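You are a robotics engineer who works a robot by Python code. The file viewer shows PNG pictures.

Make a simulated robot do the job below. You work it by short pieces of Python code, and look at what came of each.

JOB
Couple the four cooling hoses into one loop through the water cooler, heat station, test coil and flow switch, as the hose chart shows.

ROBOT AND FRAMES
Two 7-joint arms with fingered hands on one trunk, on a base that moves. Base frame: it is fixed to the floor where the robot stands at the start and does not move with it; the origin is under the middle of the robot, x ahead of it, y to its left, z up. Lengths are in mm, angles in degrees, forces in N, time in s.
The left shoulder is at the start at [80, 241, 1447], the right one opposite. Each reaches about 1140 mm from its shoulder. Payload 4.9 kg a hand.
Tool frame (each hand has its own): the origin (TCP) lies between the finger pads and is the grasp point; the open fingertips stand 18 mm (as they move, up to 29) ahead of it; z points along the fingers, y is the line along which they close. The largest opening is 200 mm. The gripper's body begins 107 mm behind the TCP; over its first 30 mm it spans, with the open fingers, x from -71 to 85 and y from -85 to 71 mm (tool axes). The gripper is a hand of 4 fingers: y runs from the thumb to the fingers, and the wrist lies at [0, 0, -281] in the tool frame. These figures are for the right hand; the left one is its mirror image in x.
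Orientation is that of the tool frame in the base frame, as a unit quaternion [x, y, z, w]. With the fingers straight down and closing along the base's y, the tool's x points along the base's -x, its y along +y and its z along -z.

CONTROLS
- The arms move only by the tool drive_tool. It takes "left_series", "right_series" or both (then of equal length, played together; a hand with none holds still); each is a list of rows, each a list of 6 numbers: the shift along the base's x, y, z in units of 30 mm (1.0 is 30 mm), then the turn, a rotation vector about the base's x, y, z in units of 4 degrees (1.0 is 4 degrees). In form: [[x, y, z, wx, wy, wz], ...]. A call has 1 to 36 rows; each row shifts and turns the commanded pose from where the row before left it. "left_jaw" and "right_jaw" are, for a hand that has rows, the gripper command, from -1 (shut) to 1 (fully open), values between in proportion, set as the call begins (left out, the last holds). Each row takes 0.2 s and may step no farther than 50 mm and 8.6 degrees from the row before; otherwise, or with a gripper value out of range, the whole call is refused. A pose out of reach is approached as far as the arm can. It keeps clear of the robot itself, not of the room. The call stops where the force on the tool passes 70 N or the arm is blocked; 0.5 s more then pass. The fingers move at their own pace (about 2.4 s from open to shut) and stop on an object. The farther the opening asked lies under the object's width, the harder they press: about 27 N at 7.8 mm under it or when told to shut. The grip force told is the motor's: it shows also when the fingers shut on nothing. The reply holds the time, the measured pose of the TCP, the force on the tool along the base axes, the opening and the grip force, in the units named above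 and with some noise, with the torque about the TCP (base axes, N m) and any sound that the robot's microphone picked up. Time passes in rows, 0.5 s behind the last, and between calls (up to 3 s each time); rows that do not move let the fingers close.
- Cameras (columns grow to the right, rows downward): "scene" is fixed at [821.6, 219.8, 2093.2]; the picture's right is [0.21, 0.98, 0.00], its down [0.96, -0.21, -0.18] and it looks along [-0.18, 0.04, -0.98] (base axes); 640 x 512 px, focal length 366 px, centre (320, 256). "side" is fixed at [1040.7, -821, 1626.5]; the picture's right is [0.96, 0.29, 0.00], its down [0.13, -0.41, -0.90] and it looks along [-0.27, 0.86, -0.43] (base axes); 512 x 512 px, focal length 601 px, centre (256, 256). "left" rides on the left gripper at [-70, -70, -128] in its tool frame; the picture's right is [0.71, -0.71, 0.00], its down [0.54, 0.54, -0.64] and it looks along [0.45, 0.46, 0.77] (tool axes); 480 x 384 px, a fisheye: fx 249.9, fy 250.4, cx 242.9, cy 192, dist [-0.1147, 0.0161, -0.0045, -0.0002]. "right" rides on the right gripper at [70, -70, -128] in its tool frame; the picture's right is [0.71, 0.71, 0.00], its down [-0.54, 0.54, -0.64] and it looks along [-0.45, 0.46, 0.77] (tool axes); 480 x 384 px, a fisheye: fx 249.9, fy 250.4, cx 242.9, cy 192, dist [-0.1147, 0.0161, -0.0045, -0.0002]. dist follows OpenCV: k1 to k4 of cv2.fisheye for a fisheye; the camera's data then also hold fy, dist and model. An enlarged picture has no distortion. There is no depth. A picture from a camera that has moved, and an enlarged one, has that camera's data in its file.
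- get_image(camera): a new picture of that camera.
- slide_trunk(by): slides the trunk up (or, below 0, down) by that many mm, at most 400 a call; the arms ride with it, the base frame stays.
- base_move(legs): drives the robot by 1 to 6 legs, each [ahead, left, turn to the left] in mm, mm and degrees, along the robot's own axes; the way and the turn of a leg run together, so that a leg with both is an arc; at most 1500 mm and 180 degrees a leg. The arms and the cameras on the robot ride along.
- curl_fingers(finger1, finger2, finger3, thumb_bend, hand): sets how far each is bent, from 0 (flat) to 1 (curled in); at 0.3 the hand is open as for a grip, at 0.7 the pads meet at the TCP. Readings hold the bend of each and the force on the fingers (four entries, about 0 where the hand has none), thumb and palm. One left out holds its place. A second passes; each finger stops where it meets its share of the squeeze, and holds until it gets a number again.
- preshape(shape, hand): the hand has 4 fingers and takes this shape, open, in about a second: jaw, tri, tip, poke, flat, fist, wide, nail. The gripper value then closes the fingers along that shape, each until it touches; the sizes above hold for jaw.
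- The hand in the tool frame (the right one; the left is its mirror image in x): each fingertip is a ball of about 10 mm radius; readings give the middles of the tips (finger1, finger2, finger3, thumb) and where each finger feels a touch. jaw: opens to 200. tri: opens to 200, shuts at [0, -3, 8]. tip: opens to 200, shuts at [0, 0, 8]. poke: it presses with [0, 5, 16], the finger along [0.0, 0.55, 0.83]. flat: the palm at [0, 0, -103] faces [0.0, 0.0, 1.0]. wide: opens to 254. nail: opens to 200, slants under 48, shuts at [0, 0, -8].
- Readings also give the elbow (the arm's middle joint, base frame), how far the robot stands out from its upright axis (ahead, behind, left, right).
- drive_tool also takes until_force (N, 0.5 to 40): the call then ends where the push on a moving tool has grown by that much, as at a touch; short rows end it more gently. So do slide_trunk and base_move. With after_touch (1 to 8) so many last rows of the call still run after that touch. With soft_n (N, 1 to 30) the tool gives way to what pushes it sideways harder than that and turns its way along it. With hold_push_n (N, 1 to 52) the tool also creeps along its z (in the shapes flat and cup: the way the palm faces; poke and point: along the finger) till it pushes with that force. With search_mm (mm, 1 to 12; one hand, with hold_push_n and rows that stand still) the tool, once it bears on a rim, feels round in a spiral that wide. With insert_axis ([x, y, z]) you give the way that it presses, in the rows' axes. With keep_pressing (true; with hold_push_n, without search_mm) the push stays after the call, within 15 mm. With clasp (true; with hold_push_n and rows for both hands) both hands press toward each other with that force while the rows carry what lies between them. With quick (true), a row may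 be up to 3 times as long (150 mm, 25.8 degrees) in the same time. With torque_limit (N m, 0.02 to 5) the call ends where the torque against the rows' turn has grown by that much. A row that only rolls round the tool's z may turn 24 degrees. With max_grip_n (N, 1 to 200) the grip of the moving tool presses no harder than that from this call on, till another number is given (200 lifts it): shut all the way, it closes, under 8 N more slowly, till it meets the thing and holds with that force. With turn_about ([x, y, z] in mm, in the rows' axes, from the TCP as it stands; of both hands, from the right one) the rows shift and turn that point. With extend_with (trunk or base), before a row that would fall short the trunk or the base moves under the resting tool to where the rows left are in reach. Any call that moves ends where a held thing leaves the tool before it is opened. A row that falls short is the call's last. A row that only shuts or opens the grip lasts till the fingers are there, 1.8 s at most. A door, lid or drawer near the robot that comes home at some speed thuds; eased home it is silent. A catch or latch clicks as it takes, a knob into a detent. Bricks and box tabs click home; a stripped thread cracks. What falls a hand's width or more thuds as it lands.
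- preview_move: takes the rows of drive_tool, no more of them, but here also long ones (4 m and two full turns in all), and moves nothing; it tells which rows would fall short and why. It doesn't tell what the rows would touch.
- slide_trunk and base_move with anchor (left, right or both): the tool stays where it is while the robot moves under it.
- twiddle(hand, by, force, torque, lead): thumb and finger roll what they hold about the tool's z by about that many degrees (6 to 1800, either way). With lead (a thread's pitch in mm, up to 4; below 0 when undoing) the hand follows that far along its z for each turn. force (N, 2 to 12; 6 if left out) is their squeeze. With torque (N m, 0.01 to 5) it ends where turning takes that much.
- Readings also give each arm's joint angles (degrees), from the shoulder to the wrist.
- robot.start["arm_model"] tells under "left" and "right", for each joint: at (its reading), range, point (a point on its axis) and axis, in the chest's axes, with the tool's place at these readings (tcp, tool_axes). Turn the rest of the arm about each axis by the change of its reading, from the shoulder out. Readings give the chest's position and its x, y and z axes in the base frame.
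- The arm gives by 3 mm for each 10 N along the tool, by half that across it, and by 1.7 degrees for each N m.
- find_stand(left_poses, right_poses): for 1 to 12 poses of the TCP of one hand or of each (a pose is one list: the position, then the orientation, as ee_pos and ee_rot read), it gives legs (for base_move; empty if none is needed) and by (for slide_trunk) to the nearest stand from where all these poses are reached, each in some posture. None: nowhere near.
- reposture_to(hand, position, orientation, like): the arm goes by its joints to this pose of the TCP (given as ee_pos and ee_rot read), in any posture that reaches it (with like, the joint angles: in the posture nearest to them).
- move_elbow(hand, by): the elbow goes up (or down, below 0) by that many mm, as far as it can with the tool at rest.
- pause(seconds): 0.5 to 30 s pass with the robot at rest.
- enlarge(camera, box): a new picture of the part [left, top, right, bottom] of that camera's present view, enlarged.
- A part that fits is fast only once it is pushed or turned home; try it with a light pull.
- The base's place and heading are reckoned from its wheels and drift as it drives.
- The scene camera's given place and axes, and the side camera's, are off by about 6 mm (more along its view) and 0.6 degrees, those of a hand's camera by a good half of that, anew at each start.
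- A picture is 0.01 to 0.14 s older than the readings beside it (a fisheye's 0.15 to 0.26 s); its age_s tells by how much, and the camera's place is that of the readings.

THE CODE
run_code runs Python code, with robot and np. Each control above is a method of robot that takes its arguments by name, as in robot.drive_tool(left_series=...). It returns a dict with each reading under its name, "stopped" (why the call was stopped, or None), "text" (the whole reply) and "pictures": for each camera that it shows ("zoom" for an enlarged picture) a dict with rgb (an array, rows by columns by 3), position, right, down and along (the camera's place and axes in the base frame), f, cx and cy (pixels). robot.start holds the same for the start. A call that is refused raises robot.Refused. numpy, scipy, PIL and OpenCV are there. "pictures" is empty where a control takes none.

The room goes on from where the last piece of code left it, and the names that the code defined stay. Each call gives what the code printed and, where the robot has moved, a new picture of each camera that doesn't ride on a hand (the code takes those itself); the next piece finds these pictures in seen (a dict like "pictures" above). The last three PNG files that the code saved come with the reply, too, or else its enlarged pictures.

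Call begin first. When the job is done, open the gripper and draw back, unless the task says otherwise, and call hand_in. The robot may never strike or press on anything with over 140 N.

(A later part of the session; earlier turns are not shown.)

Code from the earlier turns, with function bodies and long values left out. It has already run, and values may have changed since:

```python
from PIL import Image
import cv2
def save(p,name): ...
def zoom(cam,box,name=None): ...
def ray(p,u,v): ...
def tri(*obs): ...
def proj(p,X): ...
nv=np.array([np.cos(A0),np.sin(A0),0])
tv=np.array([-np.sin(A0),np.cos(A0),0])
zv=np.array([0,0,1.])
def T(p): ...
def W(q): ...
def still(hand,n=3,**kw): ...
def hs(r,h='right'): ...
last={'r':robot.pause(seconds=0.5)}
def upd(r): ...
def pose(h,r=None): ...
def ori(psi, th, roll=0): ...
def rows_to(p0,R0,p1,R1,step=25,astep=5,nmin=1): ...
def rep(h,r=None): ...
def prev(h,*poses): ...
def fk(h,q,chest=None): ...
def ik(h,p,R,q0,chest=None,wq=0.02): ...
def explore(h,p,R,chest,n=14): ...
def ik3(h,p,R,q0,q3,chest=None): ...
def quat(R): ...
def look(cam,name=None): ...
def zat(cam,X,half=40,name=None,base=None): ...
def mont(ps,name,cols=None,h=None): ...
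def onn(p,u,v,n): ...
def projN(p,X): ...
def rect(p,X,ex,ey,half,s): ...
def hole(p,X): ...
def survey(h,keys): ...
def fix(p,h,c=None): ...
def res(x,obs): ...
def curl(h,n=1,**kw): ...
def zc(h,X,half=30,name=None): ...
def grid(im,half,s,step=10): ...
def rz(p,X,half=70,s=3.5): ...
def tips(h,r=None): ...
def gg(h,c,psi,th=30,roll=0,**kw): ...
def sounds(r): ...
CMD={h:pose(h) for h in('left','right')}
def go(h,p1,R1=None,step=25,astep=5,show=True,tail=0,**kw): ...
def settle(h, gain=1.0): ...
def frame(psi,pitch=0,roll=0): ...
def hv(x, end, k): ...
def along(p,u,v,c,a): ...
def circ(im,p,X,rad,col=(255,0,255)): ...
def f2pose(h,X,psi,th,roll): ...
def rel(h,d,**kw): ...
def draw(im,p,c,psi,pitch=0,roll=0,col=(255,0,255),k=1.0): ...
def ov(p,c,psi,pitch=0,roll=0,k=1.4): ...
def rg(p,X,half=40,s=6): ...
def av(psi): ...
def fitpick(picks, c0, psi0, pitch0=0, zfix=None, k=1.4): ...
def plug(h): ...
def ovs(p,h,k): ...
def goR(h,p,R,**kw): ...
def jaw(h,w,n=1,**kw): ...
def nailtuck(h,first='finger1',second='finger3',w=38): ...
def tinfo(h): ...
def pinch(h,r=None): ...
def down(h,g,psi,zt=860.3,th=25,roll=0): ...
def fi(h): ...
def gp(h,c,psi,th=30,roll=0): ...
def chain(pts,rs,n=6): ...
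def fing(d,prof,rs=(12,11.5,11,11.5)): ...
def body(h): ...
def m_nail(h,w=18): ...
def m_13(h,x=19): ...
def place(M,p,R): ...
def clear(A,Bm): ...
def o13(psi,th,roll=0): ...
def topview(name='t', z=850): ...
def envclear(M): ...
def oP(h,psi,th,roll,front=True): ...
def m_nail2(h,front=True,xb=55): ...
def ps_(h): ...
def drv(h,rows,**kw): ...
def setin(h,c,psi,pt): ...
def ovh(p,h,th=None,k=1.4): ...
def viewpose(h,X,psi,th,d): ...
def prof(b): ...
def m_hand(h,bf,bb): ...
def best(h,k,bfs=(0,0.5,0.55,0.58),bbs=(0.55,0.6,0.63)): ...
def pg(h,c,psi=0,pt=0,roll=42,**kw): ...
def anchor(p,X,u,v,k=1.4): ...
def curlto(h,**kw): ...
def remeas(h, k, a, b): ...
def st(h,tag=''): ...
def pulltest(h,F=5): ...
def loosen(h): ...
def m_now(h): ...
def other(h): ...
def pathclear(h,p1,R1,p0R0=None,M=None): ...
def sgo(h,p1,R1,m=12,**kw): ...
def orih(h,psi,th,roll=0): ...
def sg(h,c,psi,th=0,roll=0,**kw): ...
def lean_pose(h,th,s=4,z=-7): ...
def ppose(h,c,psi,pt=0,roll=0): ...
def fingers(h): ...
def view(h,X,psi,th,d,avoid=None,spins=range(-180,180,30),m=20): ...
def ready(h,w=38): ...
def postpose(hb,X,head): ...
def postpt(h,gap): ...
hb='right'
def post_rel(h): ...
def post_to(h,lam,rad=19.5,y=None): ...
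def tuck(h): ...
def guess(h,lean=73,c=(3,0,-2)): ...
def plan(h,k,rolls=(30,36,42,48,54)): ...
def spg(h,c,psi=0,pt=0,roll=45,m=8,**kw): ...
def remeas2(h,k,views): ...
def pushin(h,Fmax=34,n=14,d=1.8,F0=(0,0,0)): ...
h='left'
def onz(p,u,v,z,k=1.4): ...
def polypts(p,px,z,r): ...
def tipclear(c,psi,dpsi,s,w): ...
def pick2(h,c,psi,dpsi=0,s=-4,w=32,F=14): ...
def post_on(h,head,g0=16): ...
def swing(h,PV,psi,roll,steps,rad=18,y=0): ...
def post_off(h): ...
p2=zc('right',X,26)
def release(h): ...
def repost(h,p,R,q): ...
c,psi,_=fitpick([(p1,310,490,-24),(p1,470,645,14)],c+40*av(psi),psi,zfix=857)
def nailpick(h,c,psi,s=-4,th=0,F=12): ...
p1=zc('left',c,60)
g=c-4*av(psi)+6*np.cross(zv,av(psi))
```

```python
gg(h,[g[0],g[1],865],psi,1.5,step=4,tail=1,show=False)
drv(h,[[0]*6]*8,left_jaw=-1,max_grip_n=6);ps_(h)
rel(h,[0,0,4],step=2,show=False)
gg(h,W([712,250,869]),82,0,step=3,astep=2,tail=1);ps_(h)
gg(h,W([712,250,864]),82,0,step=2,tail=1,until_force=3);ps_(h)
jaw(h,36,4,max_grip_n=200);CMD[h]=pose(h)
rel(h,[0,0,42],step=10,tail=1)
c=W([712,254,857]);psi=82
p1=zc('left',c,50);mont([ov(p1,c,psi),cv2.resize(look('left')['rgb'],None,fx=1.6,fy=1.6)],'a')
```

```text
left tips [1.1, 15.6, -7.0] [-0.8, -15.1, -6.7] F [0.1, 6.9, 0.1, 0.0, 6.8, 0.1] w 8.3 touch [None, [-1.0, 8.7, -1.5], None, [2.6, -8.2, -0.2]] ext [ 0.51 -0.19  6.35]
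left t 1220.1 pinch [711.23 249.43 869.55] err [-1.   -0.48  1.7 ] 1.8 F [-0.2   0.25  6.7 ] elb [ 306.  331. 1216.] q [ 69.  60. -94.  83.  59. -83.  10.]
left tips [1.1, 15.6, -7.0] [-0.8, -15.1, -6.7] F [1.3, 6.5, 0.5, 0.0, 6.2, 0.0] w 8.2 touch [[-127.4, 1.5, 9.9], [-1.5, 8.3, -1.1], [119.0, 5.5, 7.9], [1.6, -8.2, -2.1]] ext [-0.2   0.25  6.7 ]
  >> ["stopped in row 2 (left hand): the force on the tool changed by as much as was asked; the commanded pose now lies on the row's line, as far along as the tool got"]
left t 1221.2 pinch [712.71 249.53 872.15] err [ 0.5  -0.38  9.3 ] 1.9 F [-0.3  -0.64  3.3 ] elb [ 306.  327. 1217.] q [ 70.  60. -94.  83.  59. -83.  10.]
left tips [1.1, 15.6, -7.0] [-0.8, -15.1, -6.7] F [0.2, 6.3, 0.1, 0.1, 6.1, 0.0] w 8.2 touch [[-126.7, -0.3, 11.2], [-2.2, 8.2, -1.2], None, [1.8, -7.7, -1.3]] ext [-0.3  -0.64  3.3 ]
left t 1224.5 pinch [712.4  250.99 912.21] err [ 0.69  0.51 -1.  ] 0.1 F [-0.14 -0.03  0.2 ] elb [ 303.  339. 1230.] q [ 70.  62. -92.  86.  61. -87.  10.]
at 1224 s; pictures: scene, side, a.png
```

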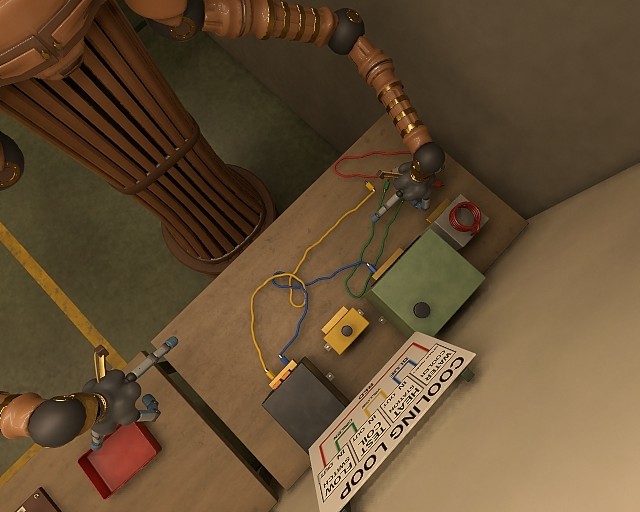

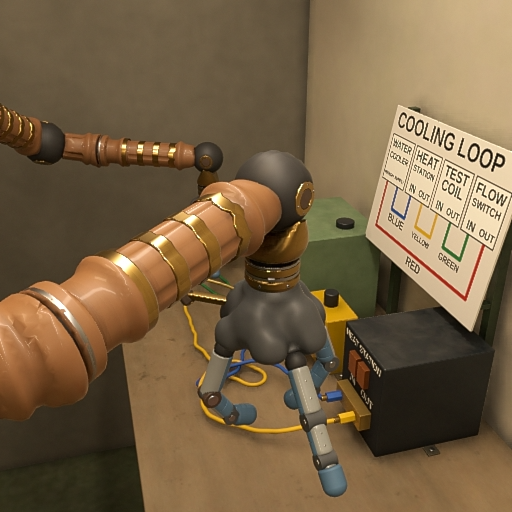

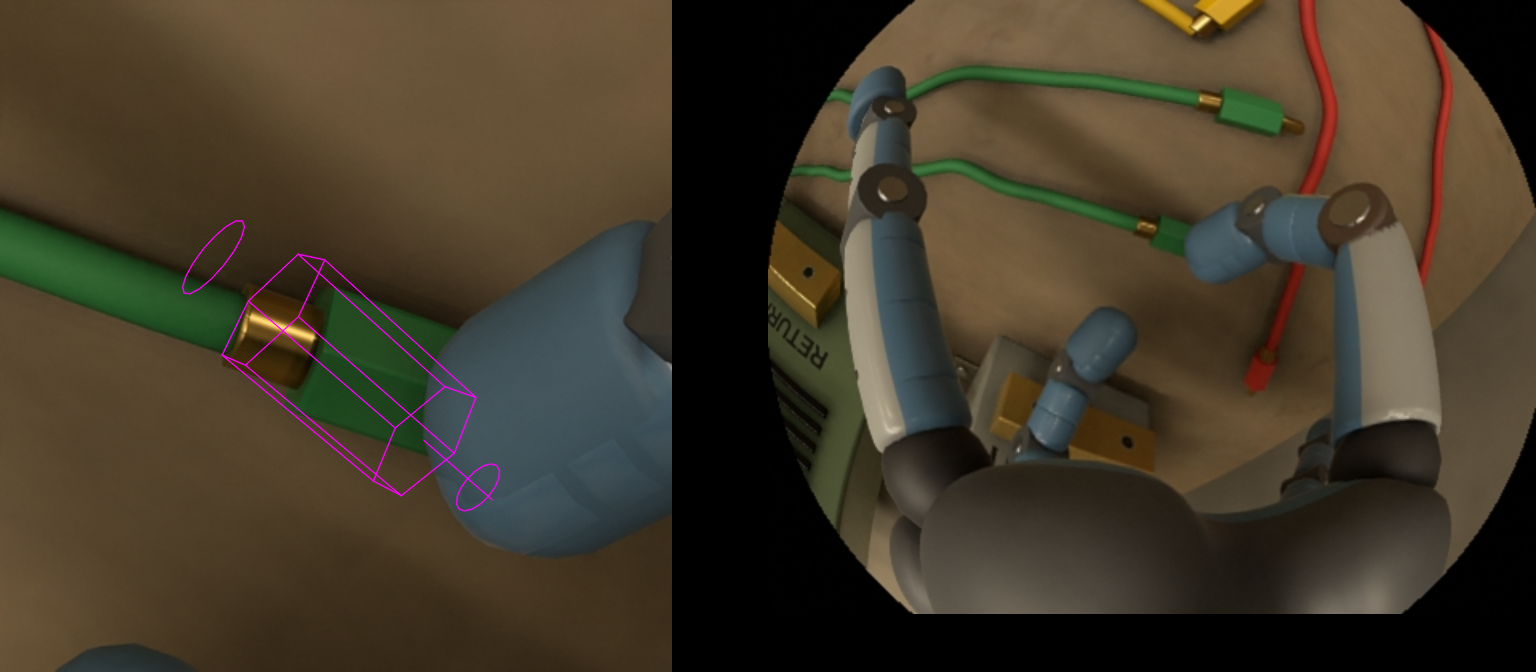

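```python
c,psi,_=fitpick([(p1,240,325,-24),(p1,318,345,-14)],c,100,zfix=857)
print(last['r']['left_fingertips'])
sg(h,c+[0,0,140],82);sg(h,W([600,-80,1050]),82)
topview('t')
```

```text
fit [706.09 260.95 857.  ] [110.    -0.01] res 0.13
[[-144.2, 0.3, -11.0], [0.6, 28.3, -8.1], [146.2, 0.1, -13.4], [0.4, -27.5, -7.7]]
left t 1225.7 pinch [705.98 260.9  998.8 ] err [-0.61 -0.46  1.9 ] 0.4 F [ 0.31 -0.08 -0.5 ] elb [ 299.  362. 1271.] q [ 72.  67. -88.  92.  67. -93.  11.]
left t 1229.4 pinch [ 599.79  -77.79 1047.7 ] err [-0.71  1.79 -2.2 ] 0.4 F [-0.08  0.05 -0.7 ] elb [ 408.  285. 1268.] q [  53.   67.  -93.  122.   69. -100.   60.]
at 1229 s; pictures: scene, side, t.png
```

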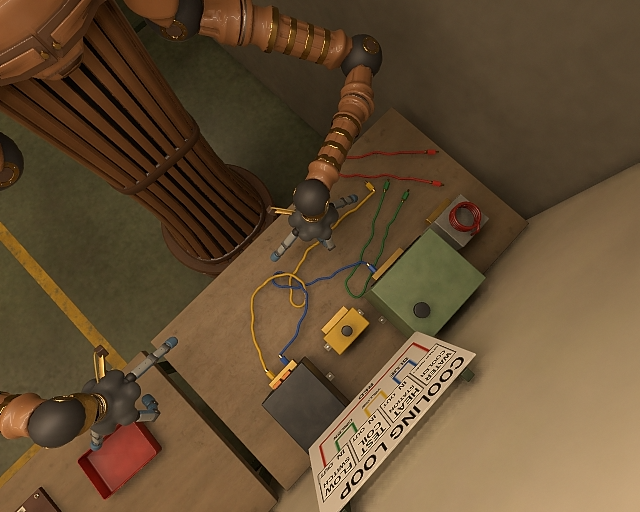

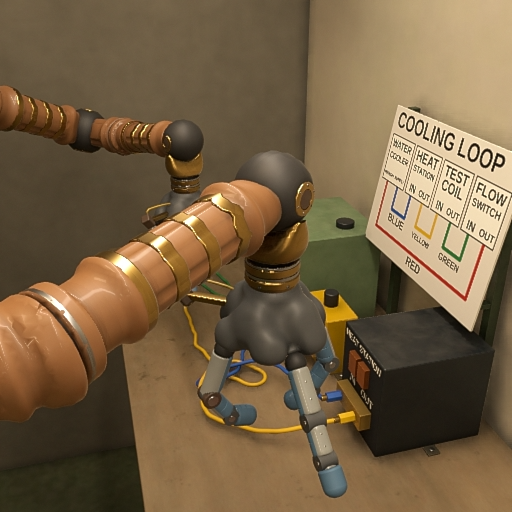

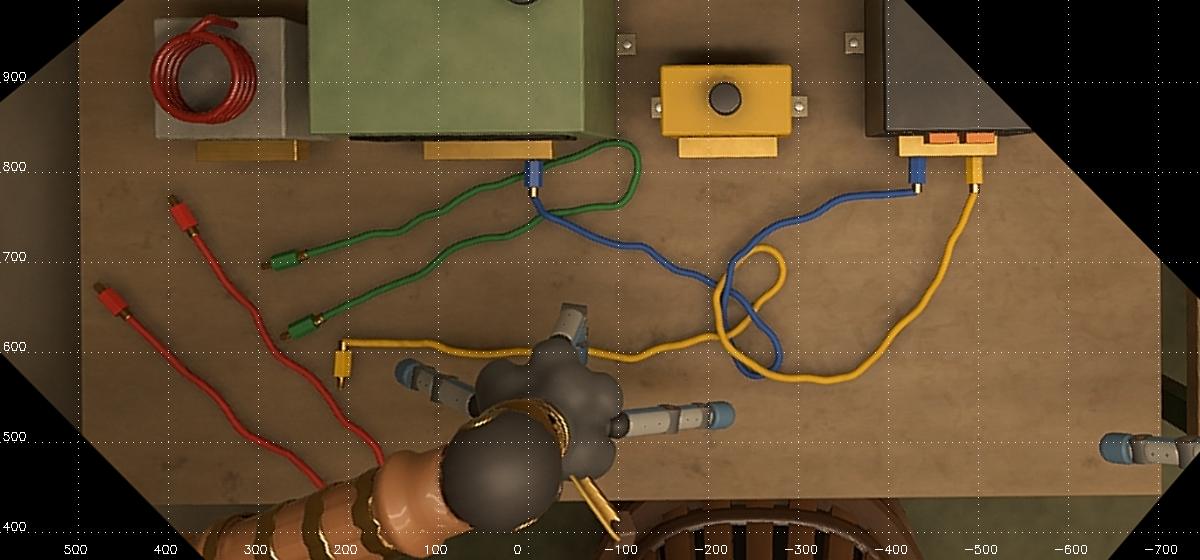

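```python
def hosemap(off=(5,-4)):
    p=zoom('scene',[150,120,500,400]);p=dict(p,position=p['position']+W([-4,-4.5,7]))
    gn,gt=np.arange(420,842,2.),np.arange(-600,520,2.)
    G=(gt[None,:,None]-off[1])*tv+(gn[:,None,None]-off[0])*nv+np.array([0,0,854.]);u,v=projN(p,G)
    im=cv2.remap(p['rgb'],u.astype(np.float32),v.astype(np.float32),cv2.INTER_LINEAR).astype(float);R_,G_,B_=im[...,0],im[...,1],im[...,2]
    m=((G_>R_+12)&(G_>B_+20))|((B_>R_+25)&(B_>G_+20))|((R_>G_*2.1)&(R_>90))|((R_>150)&(B_<0.32*R_)&(G_>0.6*R_))
    m[gn>815]=False
    i,j=np.nonzero(m);HM=np.c_[gn[i],gt[j]]
    Image.fromarray((m[::-1,::-1]*255).astype(np.uint8)).resize((1120,422)).save('m.png');return HM
def score(c,psi,HM,w=36,s=-4,dps=range(-24,25,4)):
    g=T(c+s*av(psi))[:2]
    for dp in dps:
        a=np.array([np.cos(np.radians(psi+dp)),np.sin(np.radians(psi+dp))]);y=np.array([-a[1],a[0]])
        f=lambda pts:round(min(np.linalg.norm(HM-x,axis=1).min() for x in pts)-11)
        print(dp,'front',f([g+r*a for r in(122,134,146)]),'rear',f([g-r*a for r in(122,134,146)]),'left',f([g+(w/2+10+e)*y for e in(3,12)]),'right',f([g-(w/2+10+e)*y for e in(3,12)]),'env',[e for e in envclear(place(m_now(h),*gp(h,W([*g,880]),psi+dp,0))) if e[0]!='table'][0])
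HM=hosemap();score(c,psi,HM)
```

```text
-24 front 5 rear -10 left 12 right 11 env ('b4', 27.2)
-20 front 10 rear -3 left 13 right 11 env ('b4', 27.1)
-16 front 15 rear 4 left 13 right 11 env ('b4', 27.2)
-12 front 19 rear 1 left 13 right 11 env ('b4', 27.8)
-8 front 22 rear -7 left 14 right 11 env ('b4', 28.7)
-4 front 24 rear -10 left 14 right 10 env ('b4', 30.0)
0 front 26 rear -9 left 14 right 10 env ('b4', 31.6)
4 front 24 rear 1 left 14 right 10 env ('b4', 33.6)
8 front 21 rear 11 left 14 right 9 env ('b4', 35.9)
12 front 17 rear 21 left 14 right 9 env ('b4', 38.6)
16 front 15 rear 28 left 14 right 8 env ('cool', 40.8)
20 front 13 rear 35 left 14 right 8 env ('cool', 33.1)
24 front 14 rear 41 left 14 right 7 env ('cool', 26.5)
at 1229 s; pictures: m.png
```

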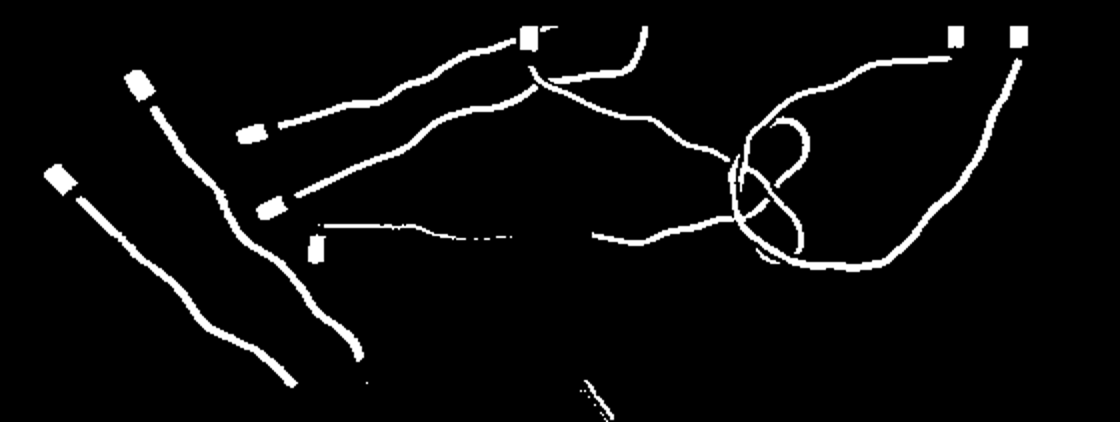

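```python
sg(h,c+[0,0,140],psi);sg(h,c+[0,0,50],psi,tail=1)
p1=zc('left',c,50);mont([ov(p1,c,psi)],'a')
```

```text
left t 1233.5 pinch [708.13 261.92 995.7 ] err [ 1.82  0.34 -1.2 ] 0.3 F [0.96 0.57 0.  ] elb [ 303.  366. 1280.] q [ 72.  69. -90.  91.  69. -90.  40.]
left t 1235.0 pinch [707.99 259.51 904.9 ] err [ 1.69 -2.07 -2.  ] 0.3 F [ 0.69  0.15 -0.5 ] elb [ 304.  345. 1241.] q [ 71.  63. -94.  85.  64. -84.  37.]
at 1235 s; pictures: scene, side, a.png
```

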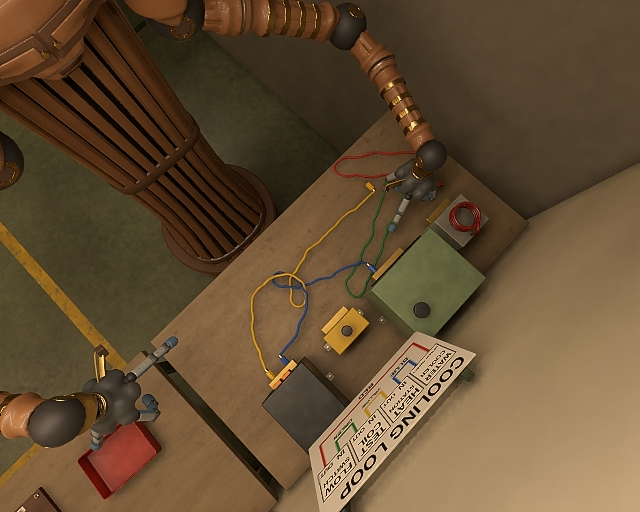

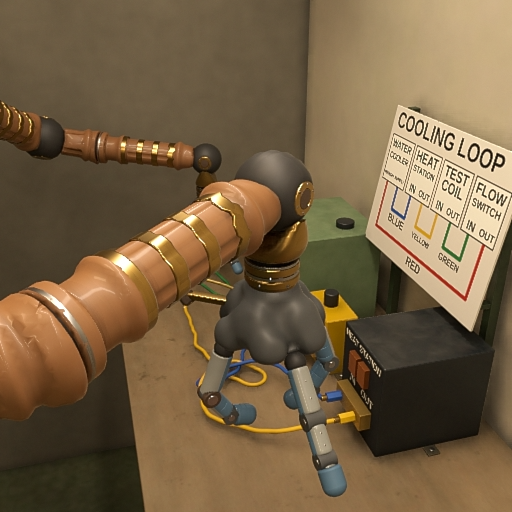

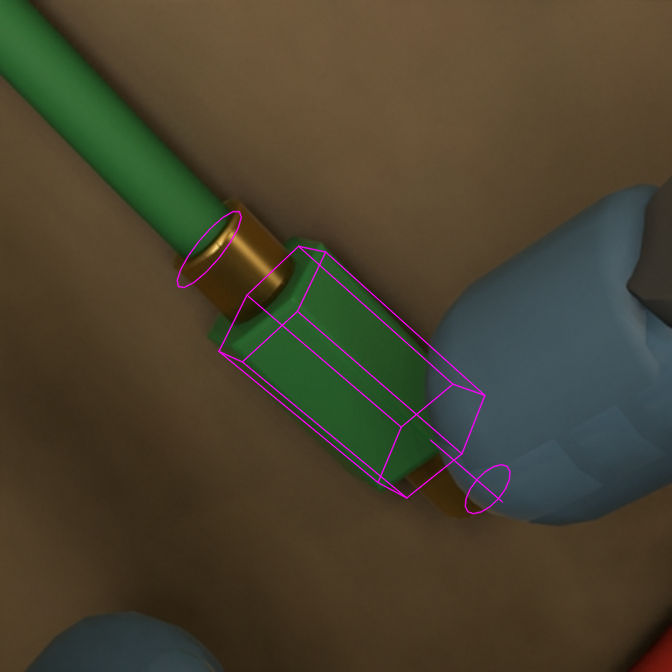

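```python
c,psi,_=fitpick([(p1,205,236,-24),(p1,460,492,24)],c,psi,zfix=857)
pick2(h,c,psi,117-psi,-4.5,37)
p1=zc('left',pinch(h),60);mont([ovh(p1,h,0)],'a')
```

```text
fit [707.44 260.07 857.01] [105.65   0.19] res 0.09
clear [('table', 23.5), ('b4', 34.3), ('b3', 49.7)] [('table', -2.5), ('b4', 34.2), ('coilb', 56.2)]
settle [-0.22  0.1  -1.6 ] -> [ 0.12  1.9  -2.  ] 0.23
settle [-0.41 -0.38  1.6 ] -> [ 0.81 -0.34 -1.5 ] 0.09
  >> ["stopped in row 9 (left hand): the force on the tool changed by as much as was asked; the commanded pose now lies on the row's line, as far along as the tool got"]
tips z [862.3 859.8 865.5 859.4] off [ 0.47 -0.26  2.59] [0.0, 1.7, 0.0, 0.0, 1.7, 0.0]
left tips [0.4, 17.4, -7.7] [0.4, -17.4, -8.0] F [0.0, 3.3, 0.1, 0.0, 3.2, 0.0] w 16.3 touch [None, [1.0, 9.9, -6.8], None, [-0.8, -10.0, -7.5]] ext [ 1.04 -0.79  0.  ]
left tips [-0.1, 16.9, -9.7] [-0.4, -15.6, -8.5] F [0.0, 10.4, 0.0, 0.1, 10.3, 0.0] w 15.6 touch [None, [1.1, 10.2, -6.3], None, [-1.0, -9.2, -6.7]] ext [ 0.08  0.21 -0.21]
at 1248 s; pictures: scene, side, a.png
```

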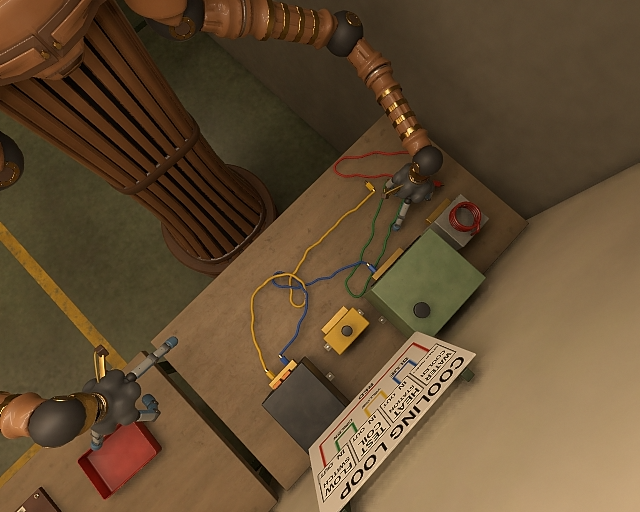

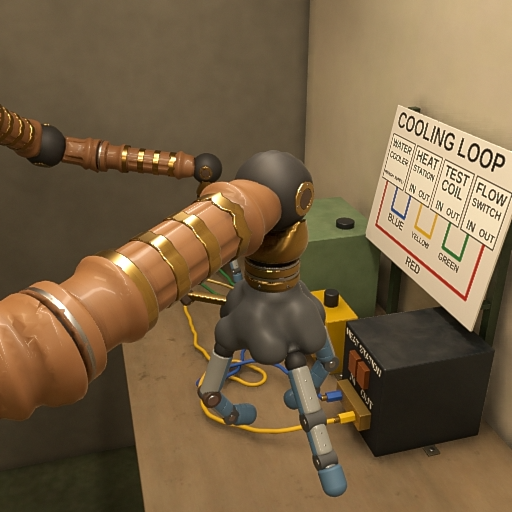

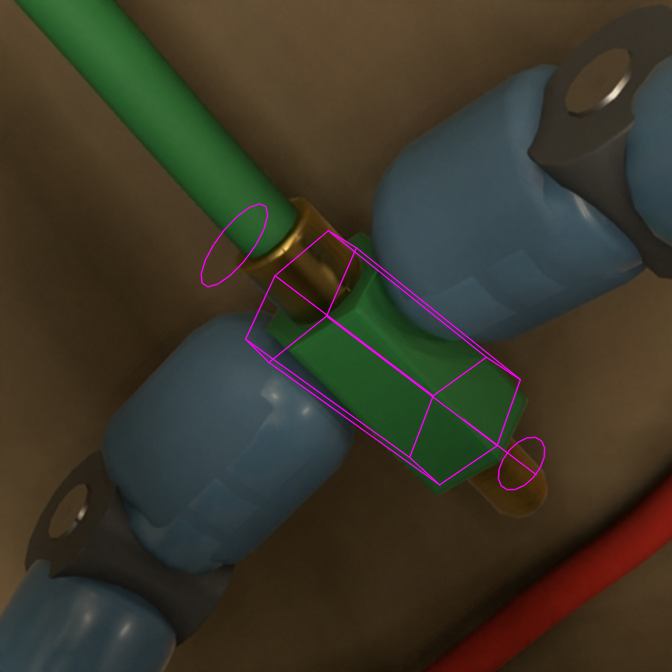

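```python
sg(h,W([690,235,970]),110,step=12)
PV=W([640,-50,975]);PH=-10
sg(h,W([650,80,980]),50,step=15)
sg(h,PV,PH,0,-20,step=15)
prev(h,gp(h,PV,PH,0,-75),gp(h,PV,PH,46,-75))
sg(h,PV,PH,0,-75,step=15);settle(h,0.7);ps_(h)
sgo(hb,*postpose(hb,postpt(h,70)+[0,0,20],PH+110),m=10)
p1=zc('left',pinch(h),60);mont([ovh(p1,h,0)],'a')
```

```text
left t 1250.0 pinch [689.49 235.46 968.6 ] err [-0.88  0.83 -1.8 ] 0.3 F [ 0.59 -0.74 -0.2 ] elb [ 290.  365. 1261.] q [ 73.  66. -92.  95.  66. -90.  43.]
left t 1253.1 pinch [648.4   80.28 979.6 ] err [-1.51  0.73 -0.8 ] 0.4 F [0.08 0.31 0.  ] elb [ 331.  353. 1285.] q [  67.   70. -100.  110.   68.  -88.    6.]
left t 1256.4 pinch [637.72 -50.51 975.66] err [-1.98 -0.76 -0.28] 0.4 F [-0.11  0.19  0.2 ] elb [ 356.  329. 1263.] q [  63.   67. -100.  109.   81.  -76.  -53.]
every row is in reach
left fingertips at the last pose, as now bent (base frame): [[536.0, 198.0, 951.0], [565.0, 304.0, 989.0], [620.0, 408.0, 993.0], [562.0, 312.0, 961.0]]
left t 1259.0 pinch [640.1  -48.22 975.44] err [0.31 0.85 0.07] 0.5 F [-0.1  1.5 -0.2] elb [ 275.  265. 1125.] q [ 70.  44. -88.  79. 120. -86. -97.]
settle [ 0.31  0.85 -0.13] -> [ 0.32  0.12 -0.33] 0.4
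left tips [0.3, 15.4, -8.0] [-0.4, -15.2, -9.7] F [0.1, 11.5, 0.0, 0.0, 10.9, 0.0] w 12.1 touch [None, [2.2, 9.4, 0.0], None, [5.4, -8.1, -0.8]] ext [ 0.83  0.54 -0.7 ]
right t 1265.0 pinch [ 627.93 -273.52  970.7 ] err [-3.04 -0.27  3.22] 0.1 F [-0.38 -0.95  1.8 ] elb [ 488. -667. 1257.] q [ 30.  66. -96. 106.  65. -91.  66.]
at 1265 s; pictures: scene, side, a.png
```

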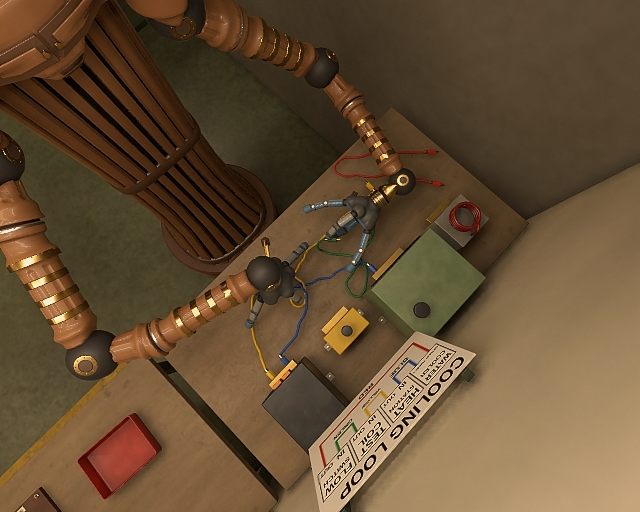

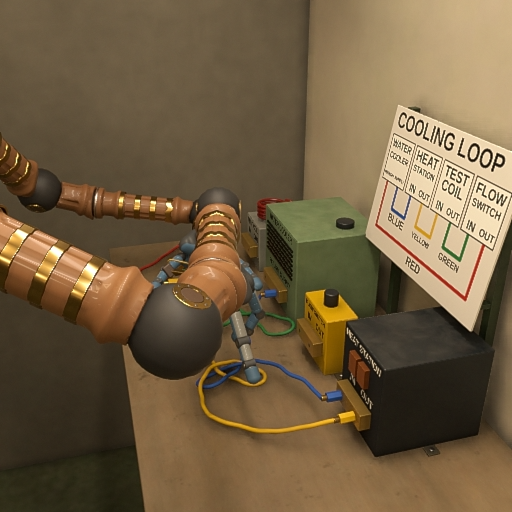

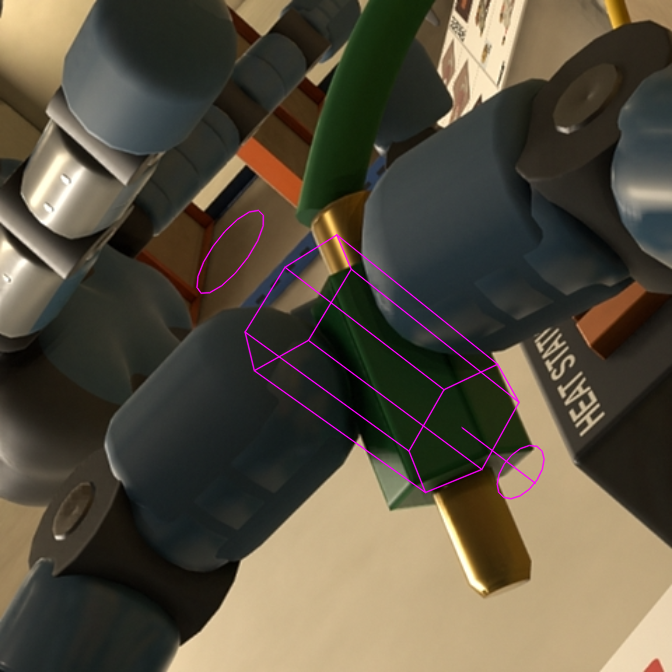

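```python
view('right',pinch(h),100,45,300)
p1=zc('left',pinch(h),60);p2=zc('right',pinch(h),34)
mont([ovh(p1,h,-45),ovh(p2,h,-45)],'a');ps_(h)
```

```text
view spin -180
  >> ['heard: thud', 'stopped in row 8 (left hand): the held thing left the tool; the commanded pose is now the measured one']
right t 1266.9 pinch [ 665.67 -214.95 1042.27] err [-22.23 -33.59 -37.25] 16.4 F [ 0.11 -0.19 -0.4 ] elb [ 459. -687. 1224.] q [ 35.  60. -84. 102.  79. -78.  52.]
Traceback (most recent call last):
  File "code152", line 1, in <module>
    view('right',pinch(h),100,45,300)
    ~~~~^^^^^^^^^^^^^^^^^^^^^^^^^^^^^
  File "code79", line 44, in view
    c.sort(key=lambda x:x[0]);print('view spin',c[0][1]);return sgo(h,c[0][2],c[0][3])
                                                                ~~~^^^^^^^^^^^^^^^^^^^
  File "code79", line 20, in sgo
    if r['stopped'] or 'out of reach' in r['text']: raise RuntimeError('move ended early')
                                                    ^^^^^^^^^^^^^^^^^^^^^^^^^^^^^^^^^^^^^^
RuntimeError: move ended early
at 1267 s; pictures: scene, side
```

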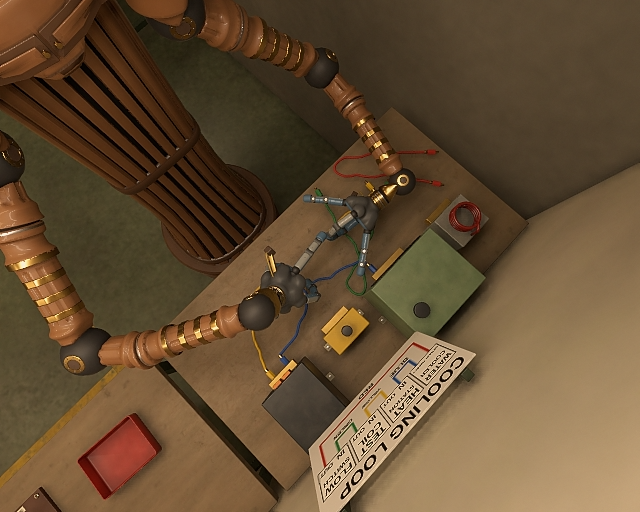

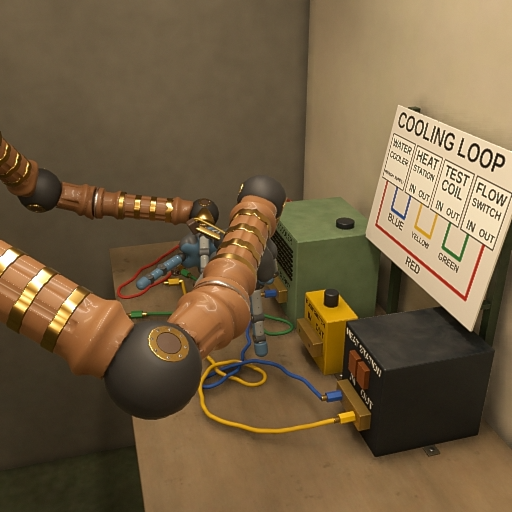

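```python
for k in('left','right'):CMD[k]=pose(k)
rel('right',[-20,-250,60])
rel(h,[0,0,70],step=15)
jaw(h,38,4,max_grip_n=200)
sg(h,W([640,-130,1060]),30,0,0)
topview('t')
```

```text
right t 1269.9 pinch [ 646.95 -465.59 1102.87] err [ 1.27 -0.64  0.6 ] 0.1 F [ 0.6   0.56 -0.4 ] elb [ 342. -829. 1243.] q [ 61.  62. -81. 110.  90. -91.  35.]
left t 1271.3 pinch [ 638.85  -48.01 1045.63] err [-0.98 -1.15  0.  ] 0.2 F [-0.44  0.05  0.  ] elb [ 278.  286. 1143.] q [ 72.  48. -87.  87. 123. -85. -89.]
left t 1277.8 pinch [ 640.78 -130.09 1060.2 ] err [ 0.46 -0.11  0.3 ] 0.3 F [ 0.72  0.01 -1.1 ] elb [ 480.  255. 1380.] q [ 43.  82. -99. 115.  79. -85.  14.]
at 1278 s; pictures: scene, side, t.png
```

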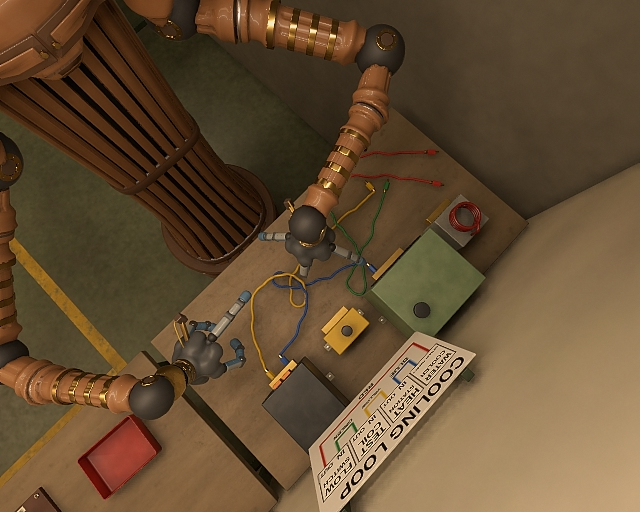

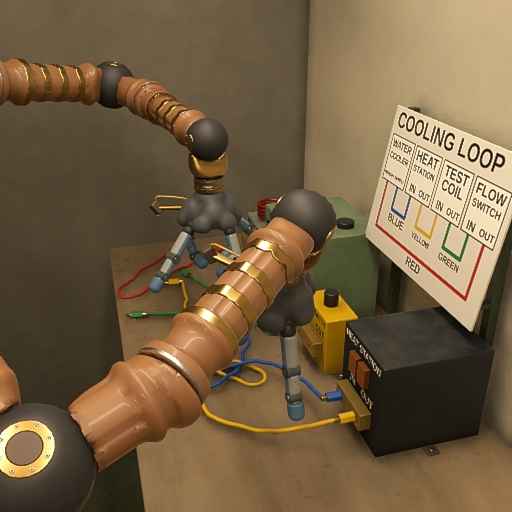

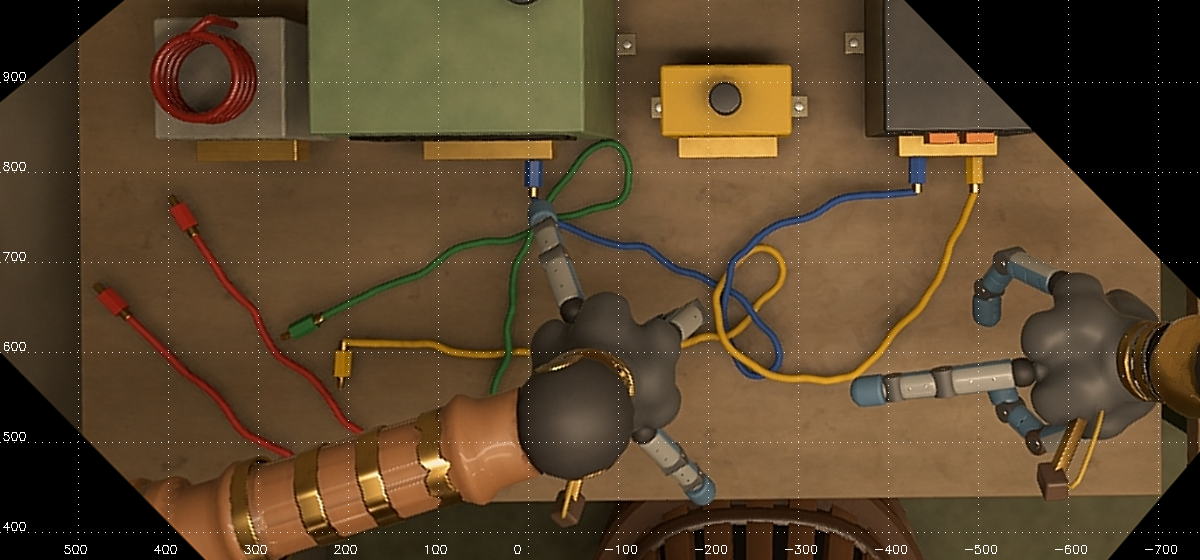

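```python
print(T(onz(seen['side'],140,314,857,k=1)),T(onz(seen['side'],190,315,853,k=1)))
sg(h,W([620,-200,1100]),100)
topview('t');HM=hosemap()
```

```text
[498.88  48.93 857.  ] [617.66  17.11 853.  ]
left t 1281.1 pinch [ 621.95 -202.38 1101.1 ] err [ 1.84 -2.67  1.2 ] 0.4 F [-0.64  0.3  -0.4 ] elb [ 515.  199. 1366.] q [ 35.  80. -92. 116.  80. -93.  92.]
at 1281 s; pictures: scene, side, t.png, m.png
```

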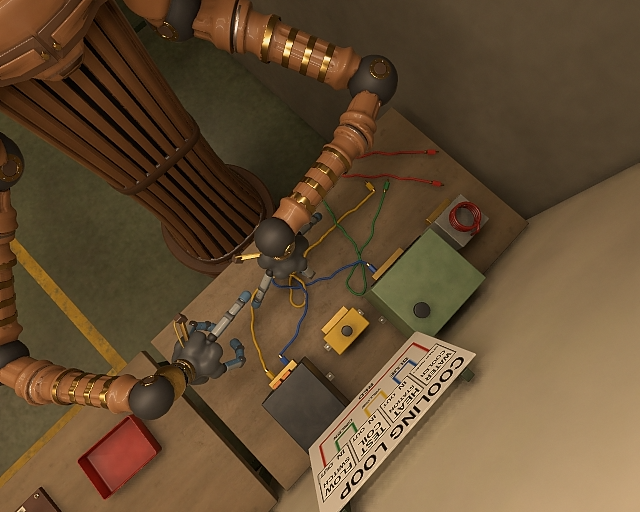

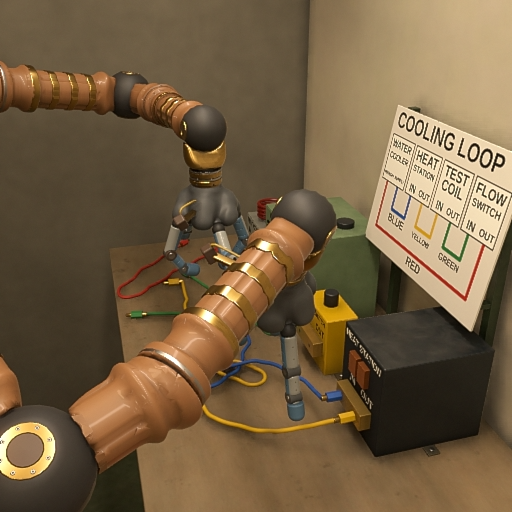

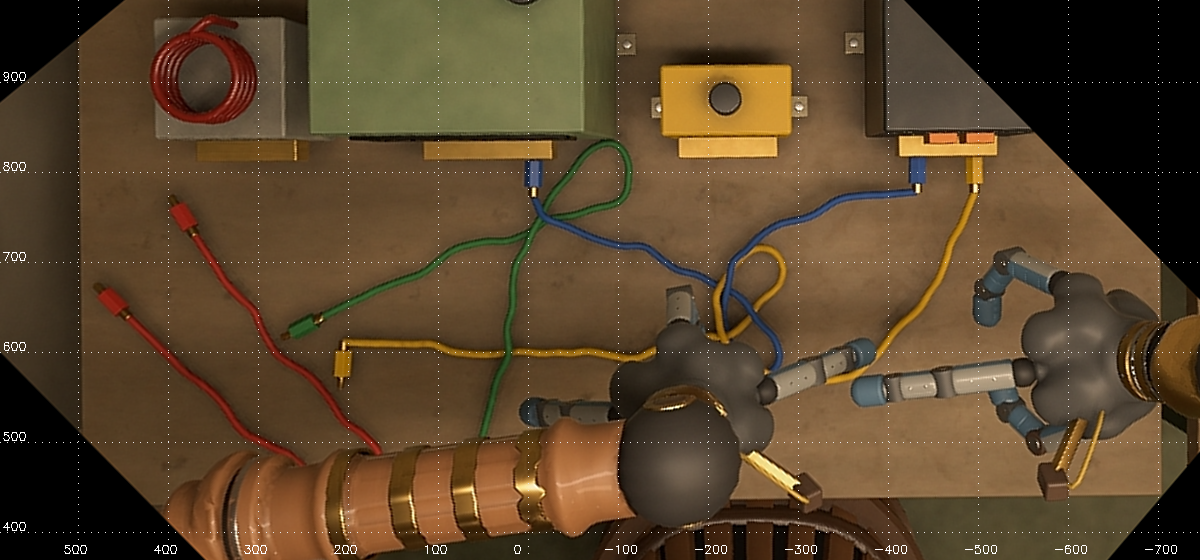

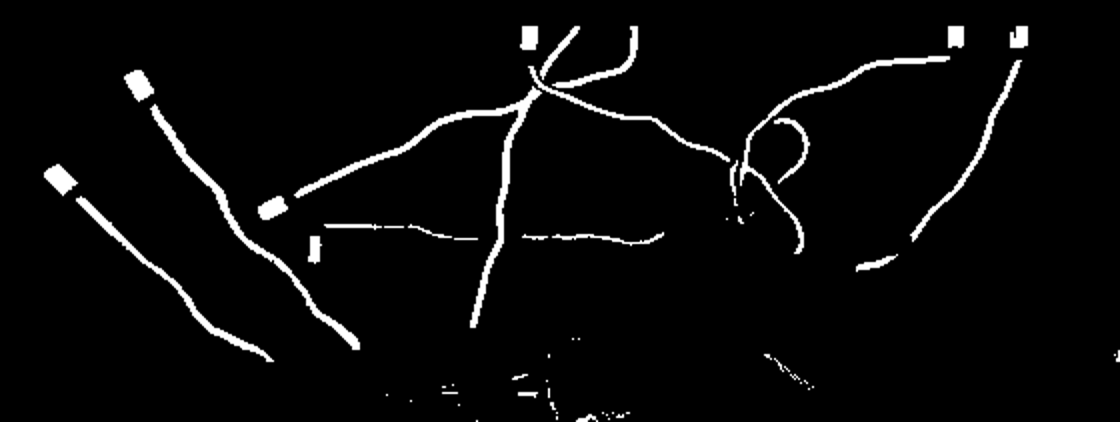

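```python
c=W([480,52,857]);psi=165
sg(h,W([560,0,1030]),130);sg(h,c+[0,0,120],psi,-5);sg(h,c+[0,0,50],psi,-5,tail=1)
p1=zc('left',c,56);mont([ov(p1,c,psi),cv2.resize(look('left')['rgb'],None,fx=1.6,fy=1.6)],'a')
```

```text
left t 1283.7 pinch [ 558.1    -3.85 1029.6 ] err [-1.83 -4.18 -0.3 ] 0.4 F [-0.45  0.77 -0.2 ] elb [ 345.  359. 1323.] q [  65.   75. -103.  128.   70.  -89.  106.]
left t 1285.9 pinch [480.66  49.58 978.04] err [ 0.89 -2.67  1.17] 0.3 F [-0.42  0.27 -0.4 ] elb [ 202.  389. 1261.] q [  85.   68. -114.  138.   55.  -88.  133.]
left t 1287.1 pinch [480.07  46.97 907.65] err [ 0.28 -5.25  0.77] 0.3 F [0.41 0.45 0.4 ] elb [ 201.  377. 1228.] q [  85.   64. -121.  132.   47.  -83.  132.]
at 1287 s; pictures: scene, side, a.png
```

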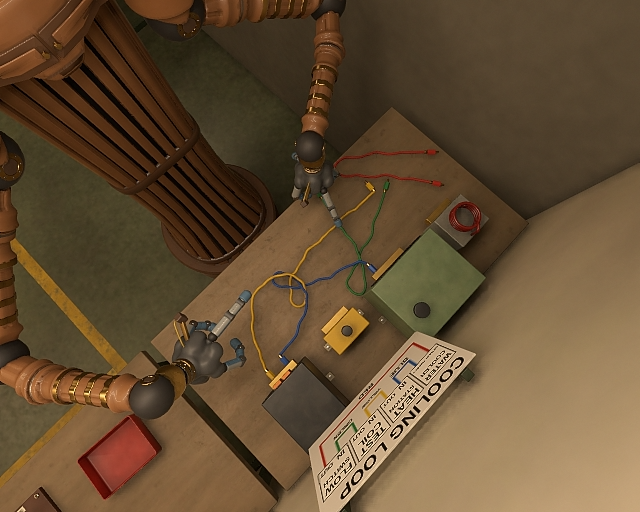

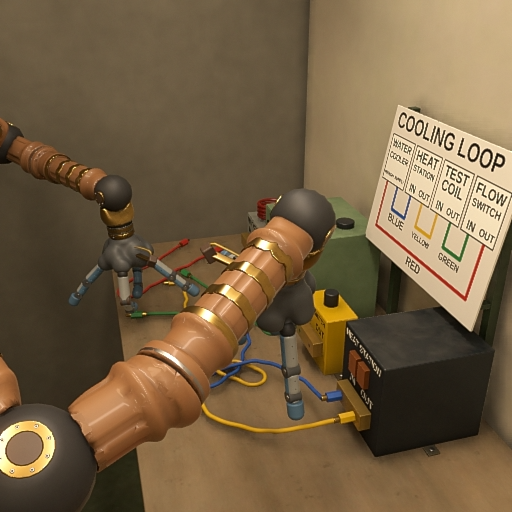

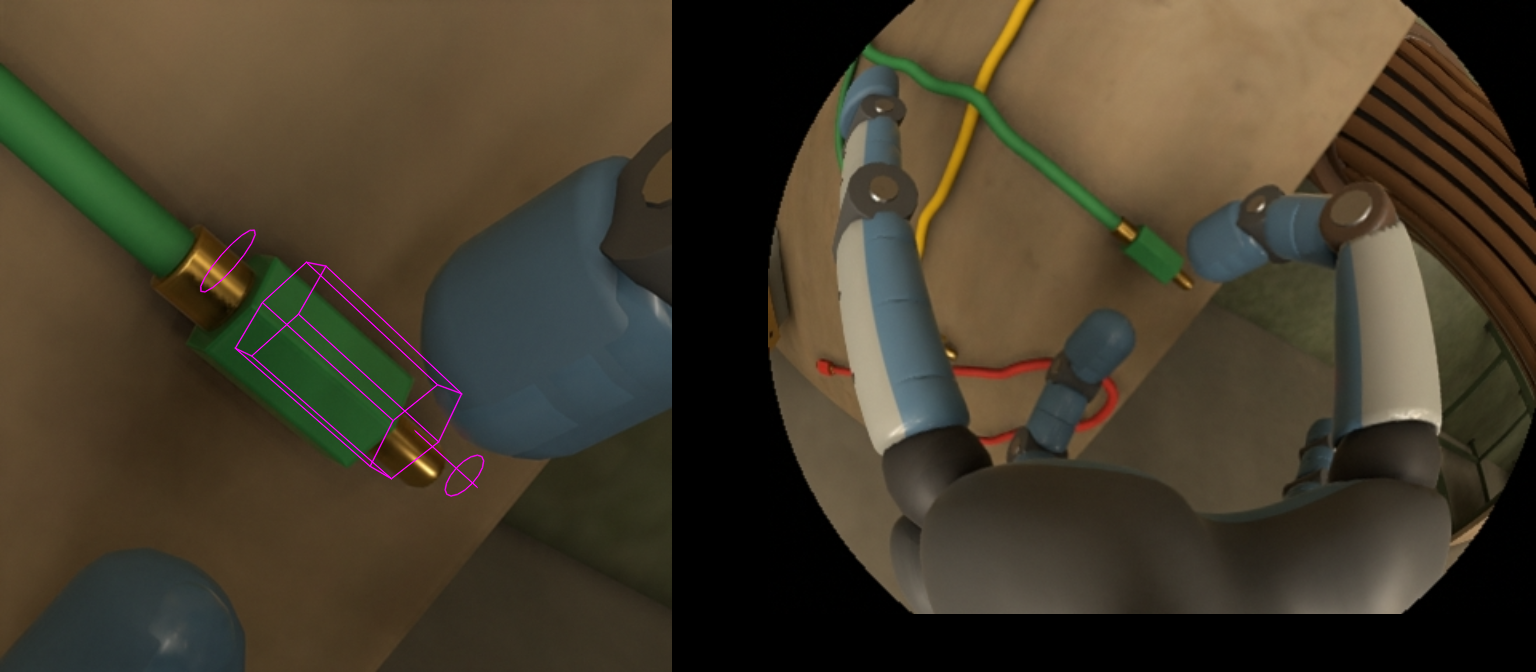

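```python
c,psi,_=fitpick([(p1,178,258,-24),(p1,421,463,24)],c,psi,zfix=857)
nailpick(h,c-2.5*av(psi),psi+7,s=0,th=-4,F=14)
drv(h,[[0]*6]*5,left_jaw=-1,max_grip_n=200);ps_(h)
p1=zc('left',pinch(h),60);mont([ovh(p1,h,0)],'a')
```

```text
fit [485.86  54.55 857.  ] [166.68  -0.02] res 0.01
clear [('table', 23.5), ('b3', 182.5), ('cool', 203.5)] [('table', -2.5), ('b3', 183.6), ('cool', 203.5)]
settle [-0.14 -4.4   0.48] -> [-0.11  0.24  0.68] 0.12
settle [-0.01 -0.9   0.78] -> [-0.27 -0.38  0.78] 0.12
  >> ["stopped in row 9 (left hand): the force on the tool changed by as much as was asked; the commanded pose now lies on the row's line, as far along as the tool got"]
tips z [873.6 858.5 853.9 858.5] off [-0.21  1.21  1.48] [0.0, 1.7, 0.0, 0.1, 2.2, 0.0]
left tips [-0.6, 18.0, -9.0] [-0.7, -17.3, -9.0] F [0.0, 3.3, 0.1, 0.0, 3.1, 0.0] w 18.0 touch [None, [1.0, 10.6, -9.2], None, [-1.7, -9.3, -7.6]] ext [ 0.49  0.75 -0.1 ]
left tips [0.2, 15.7, -9.6] [0.2, -16.6, -8.2] F [0.0, 10.5, 0.0, 0.1, 10.2, 0.0] w 16.4 touch [None, [1.4, 9.9, -10.7], None, [0.8, -8.4, -6.6]] ext [-0.05 -0.06 -0.14]
left tips [0.1, 13.6, -11.6] [0.2, -16.6, -8.2] F [0.1, 21.2, 0.0, 0.1, 21.0, 0.1] w 15.3 touch [None, [1.6, 7.8, -12.9], None, [-0.2, -8.6, -8.0]] ext [ 0.22  0.07 -0.49]
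at 1300 s; pictures: scene, side, a.png
```

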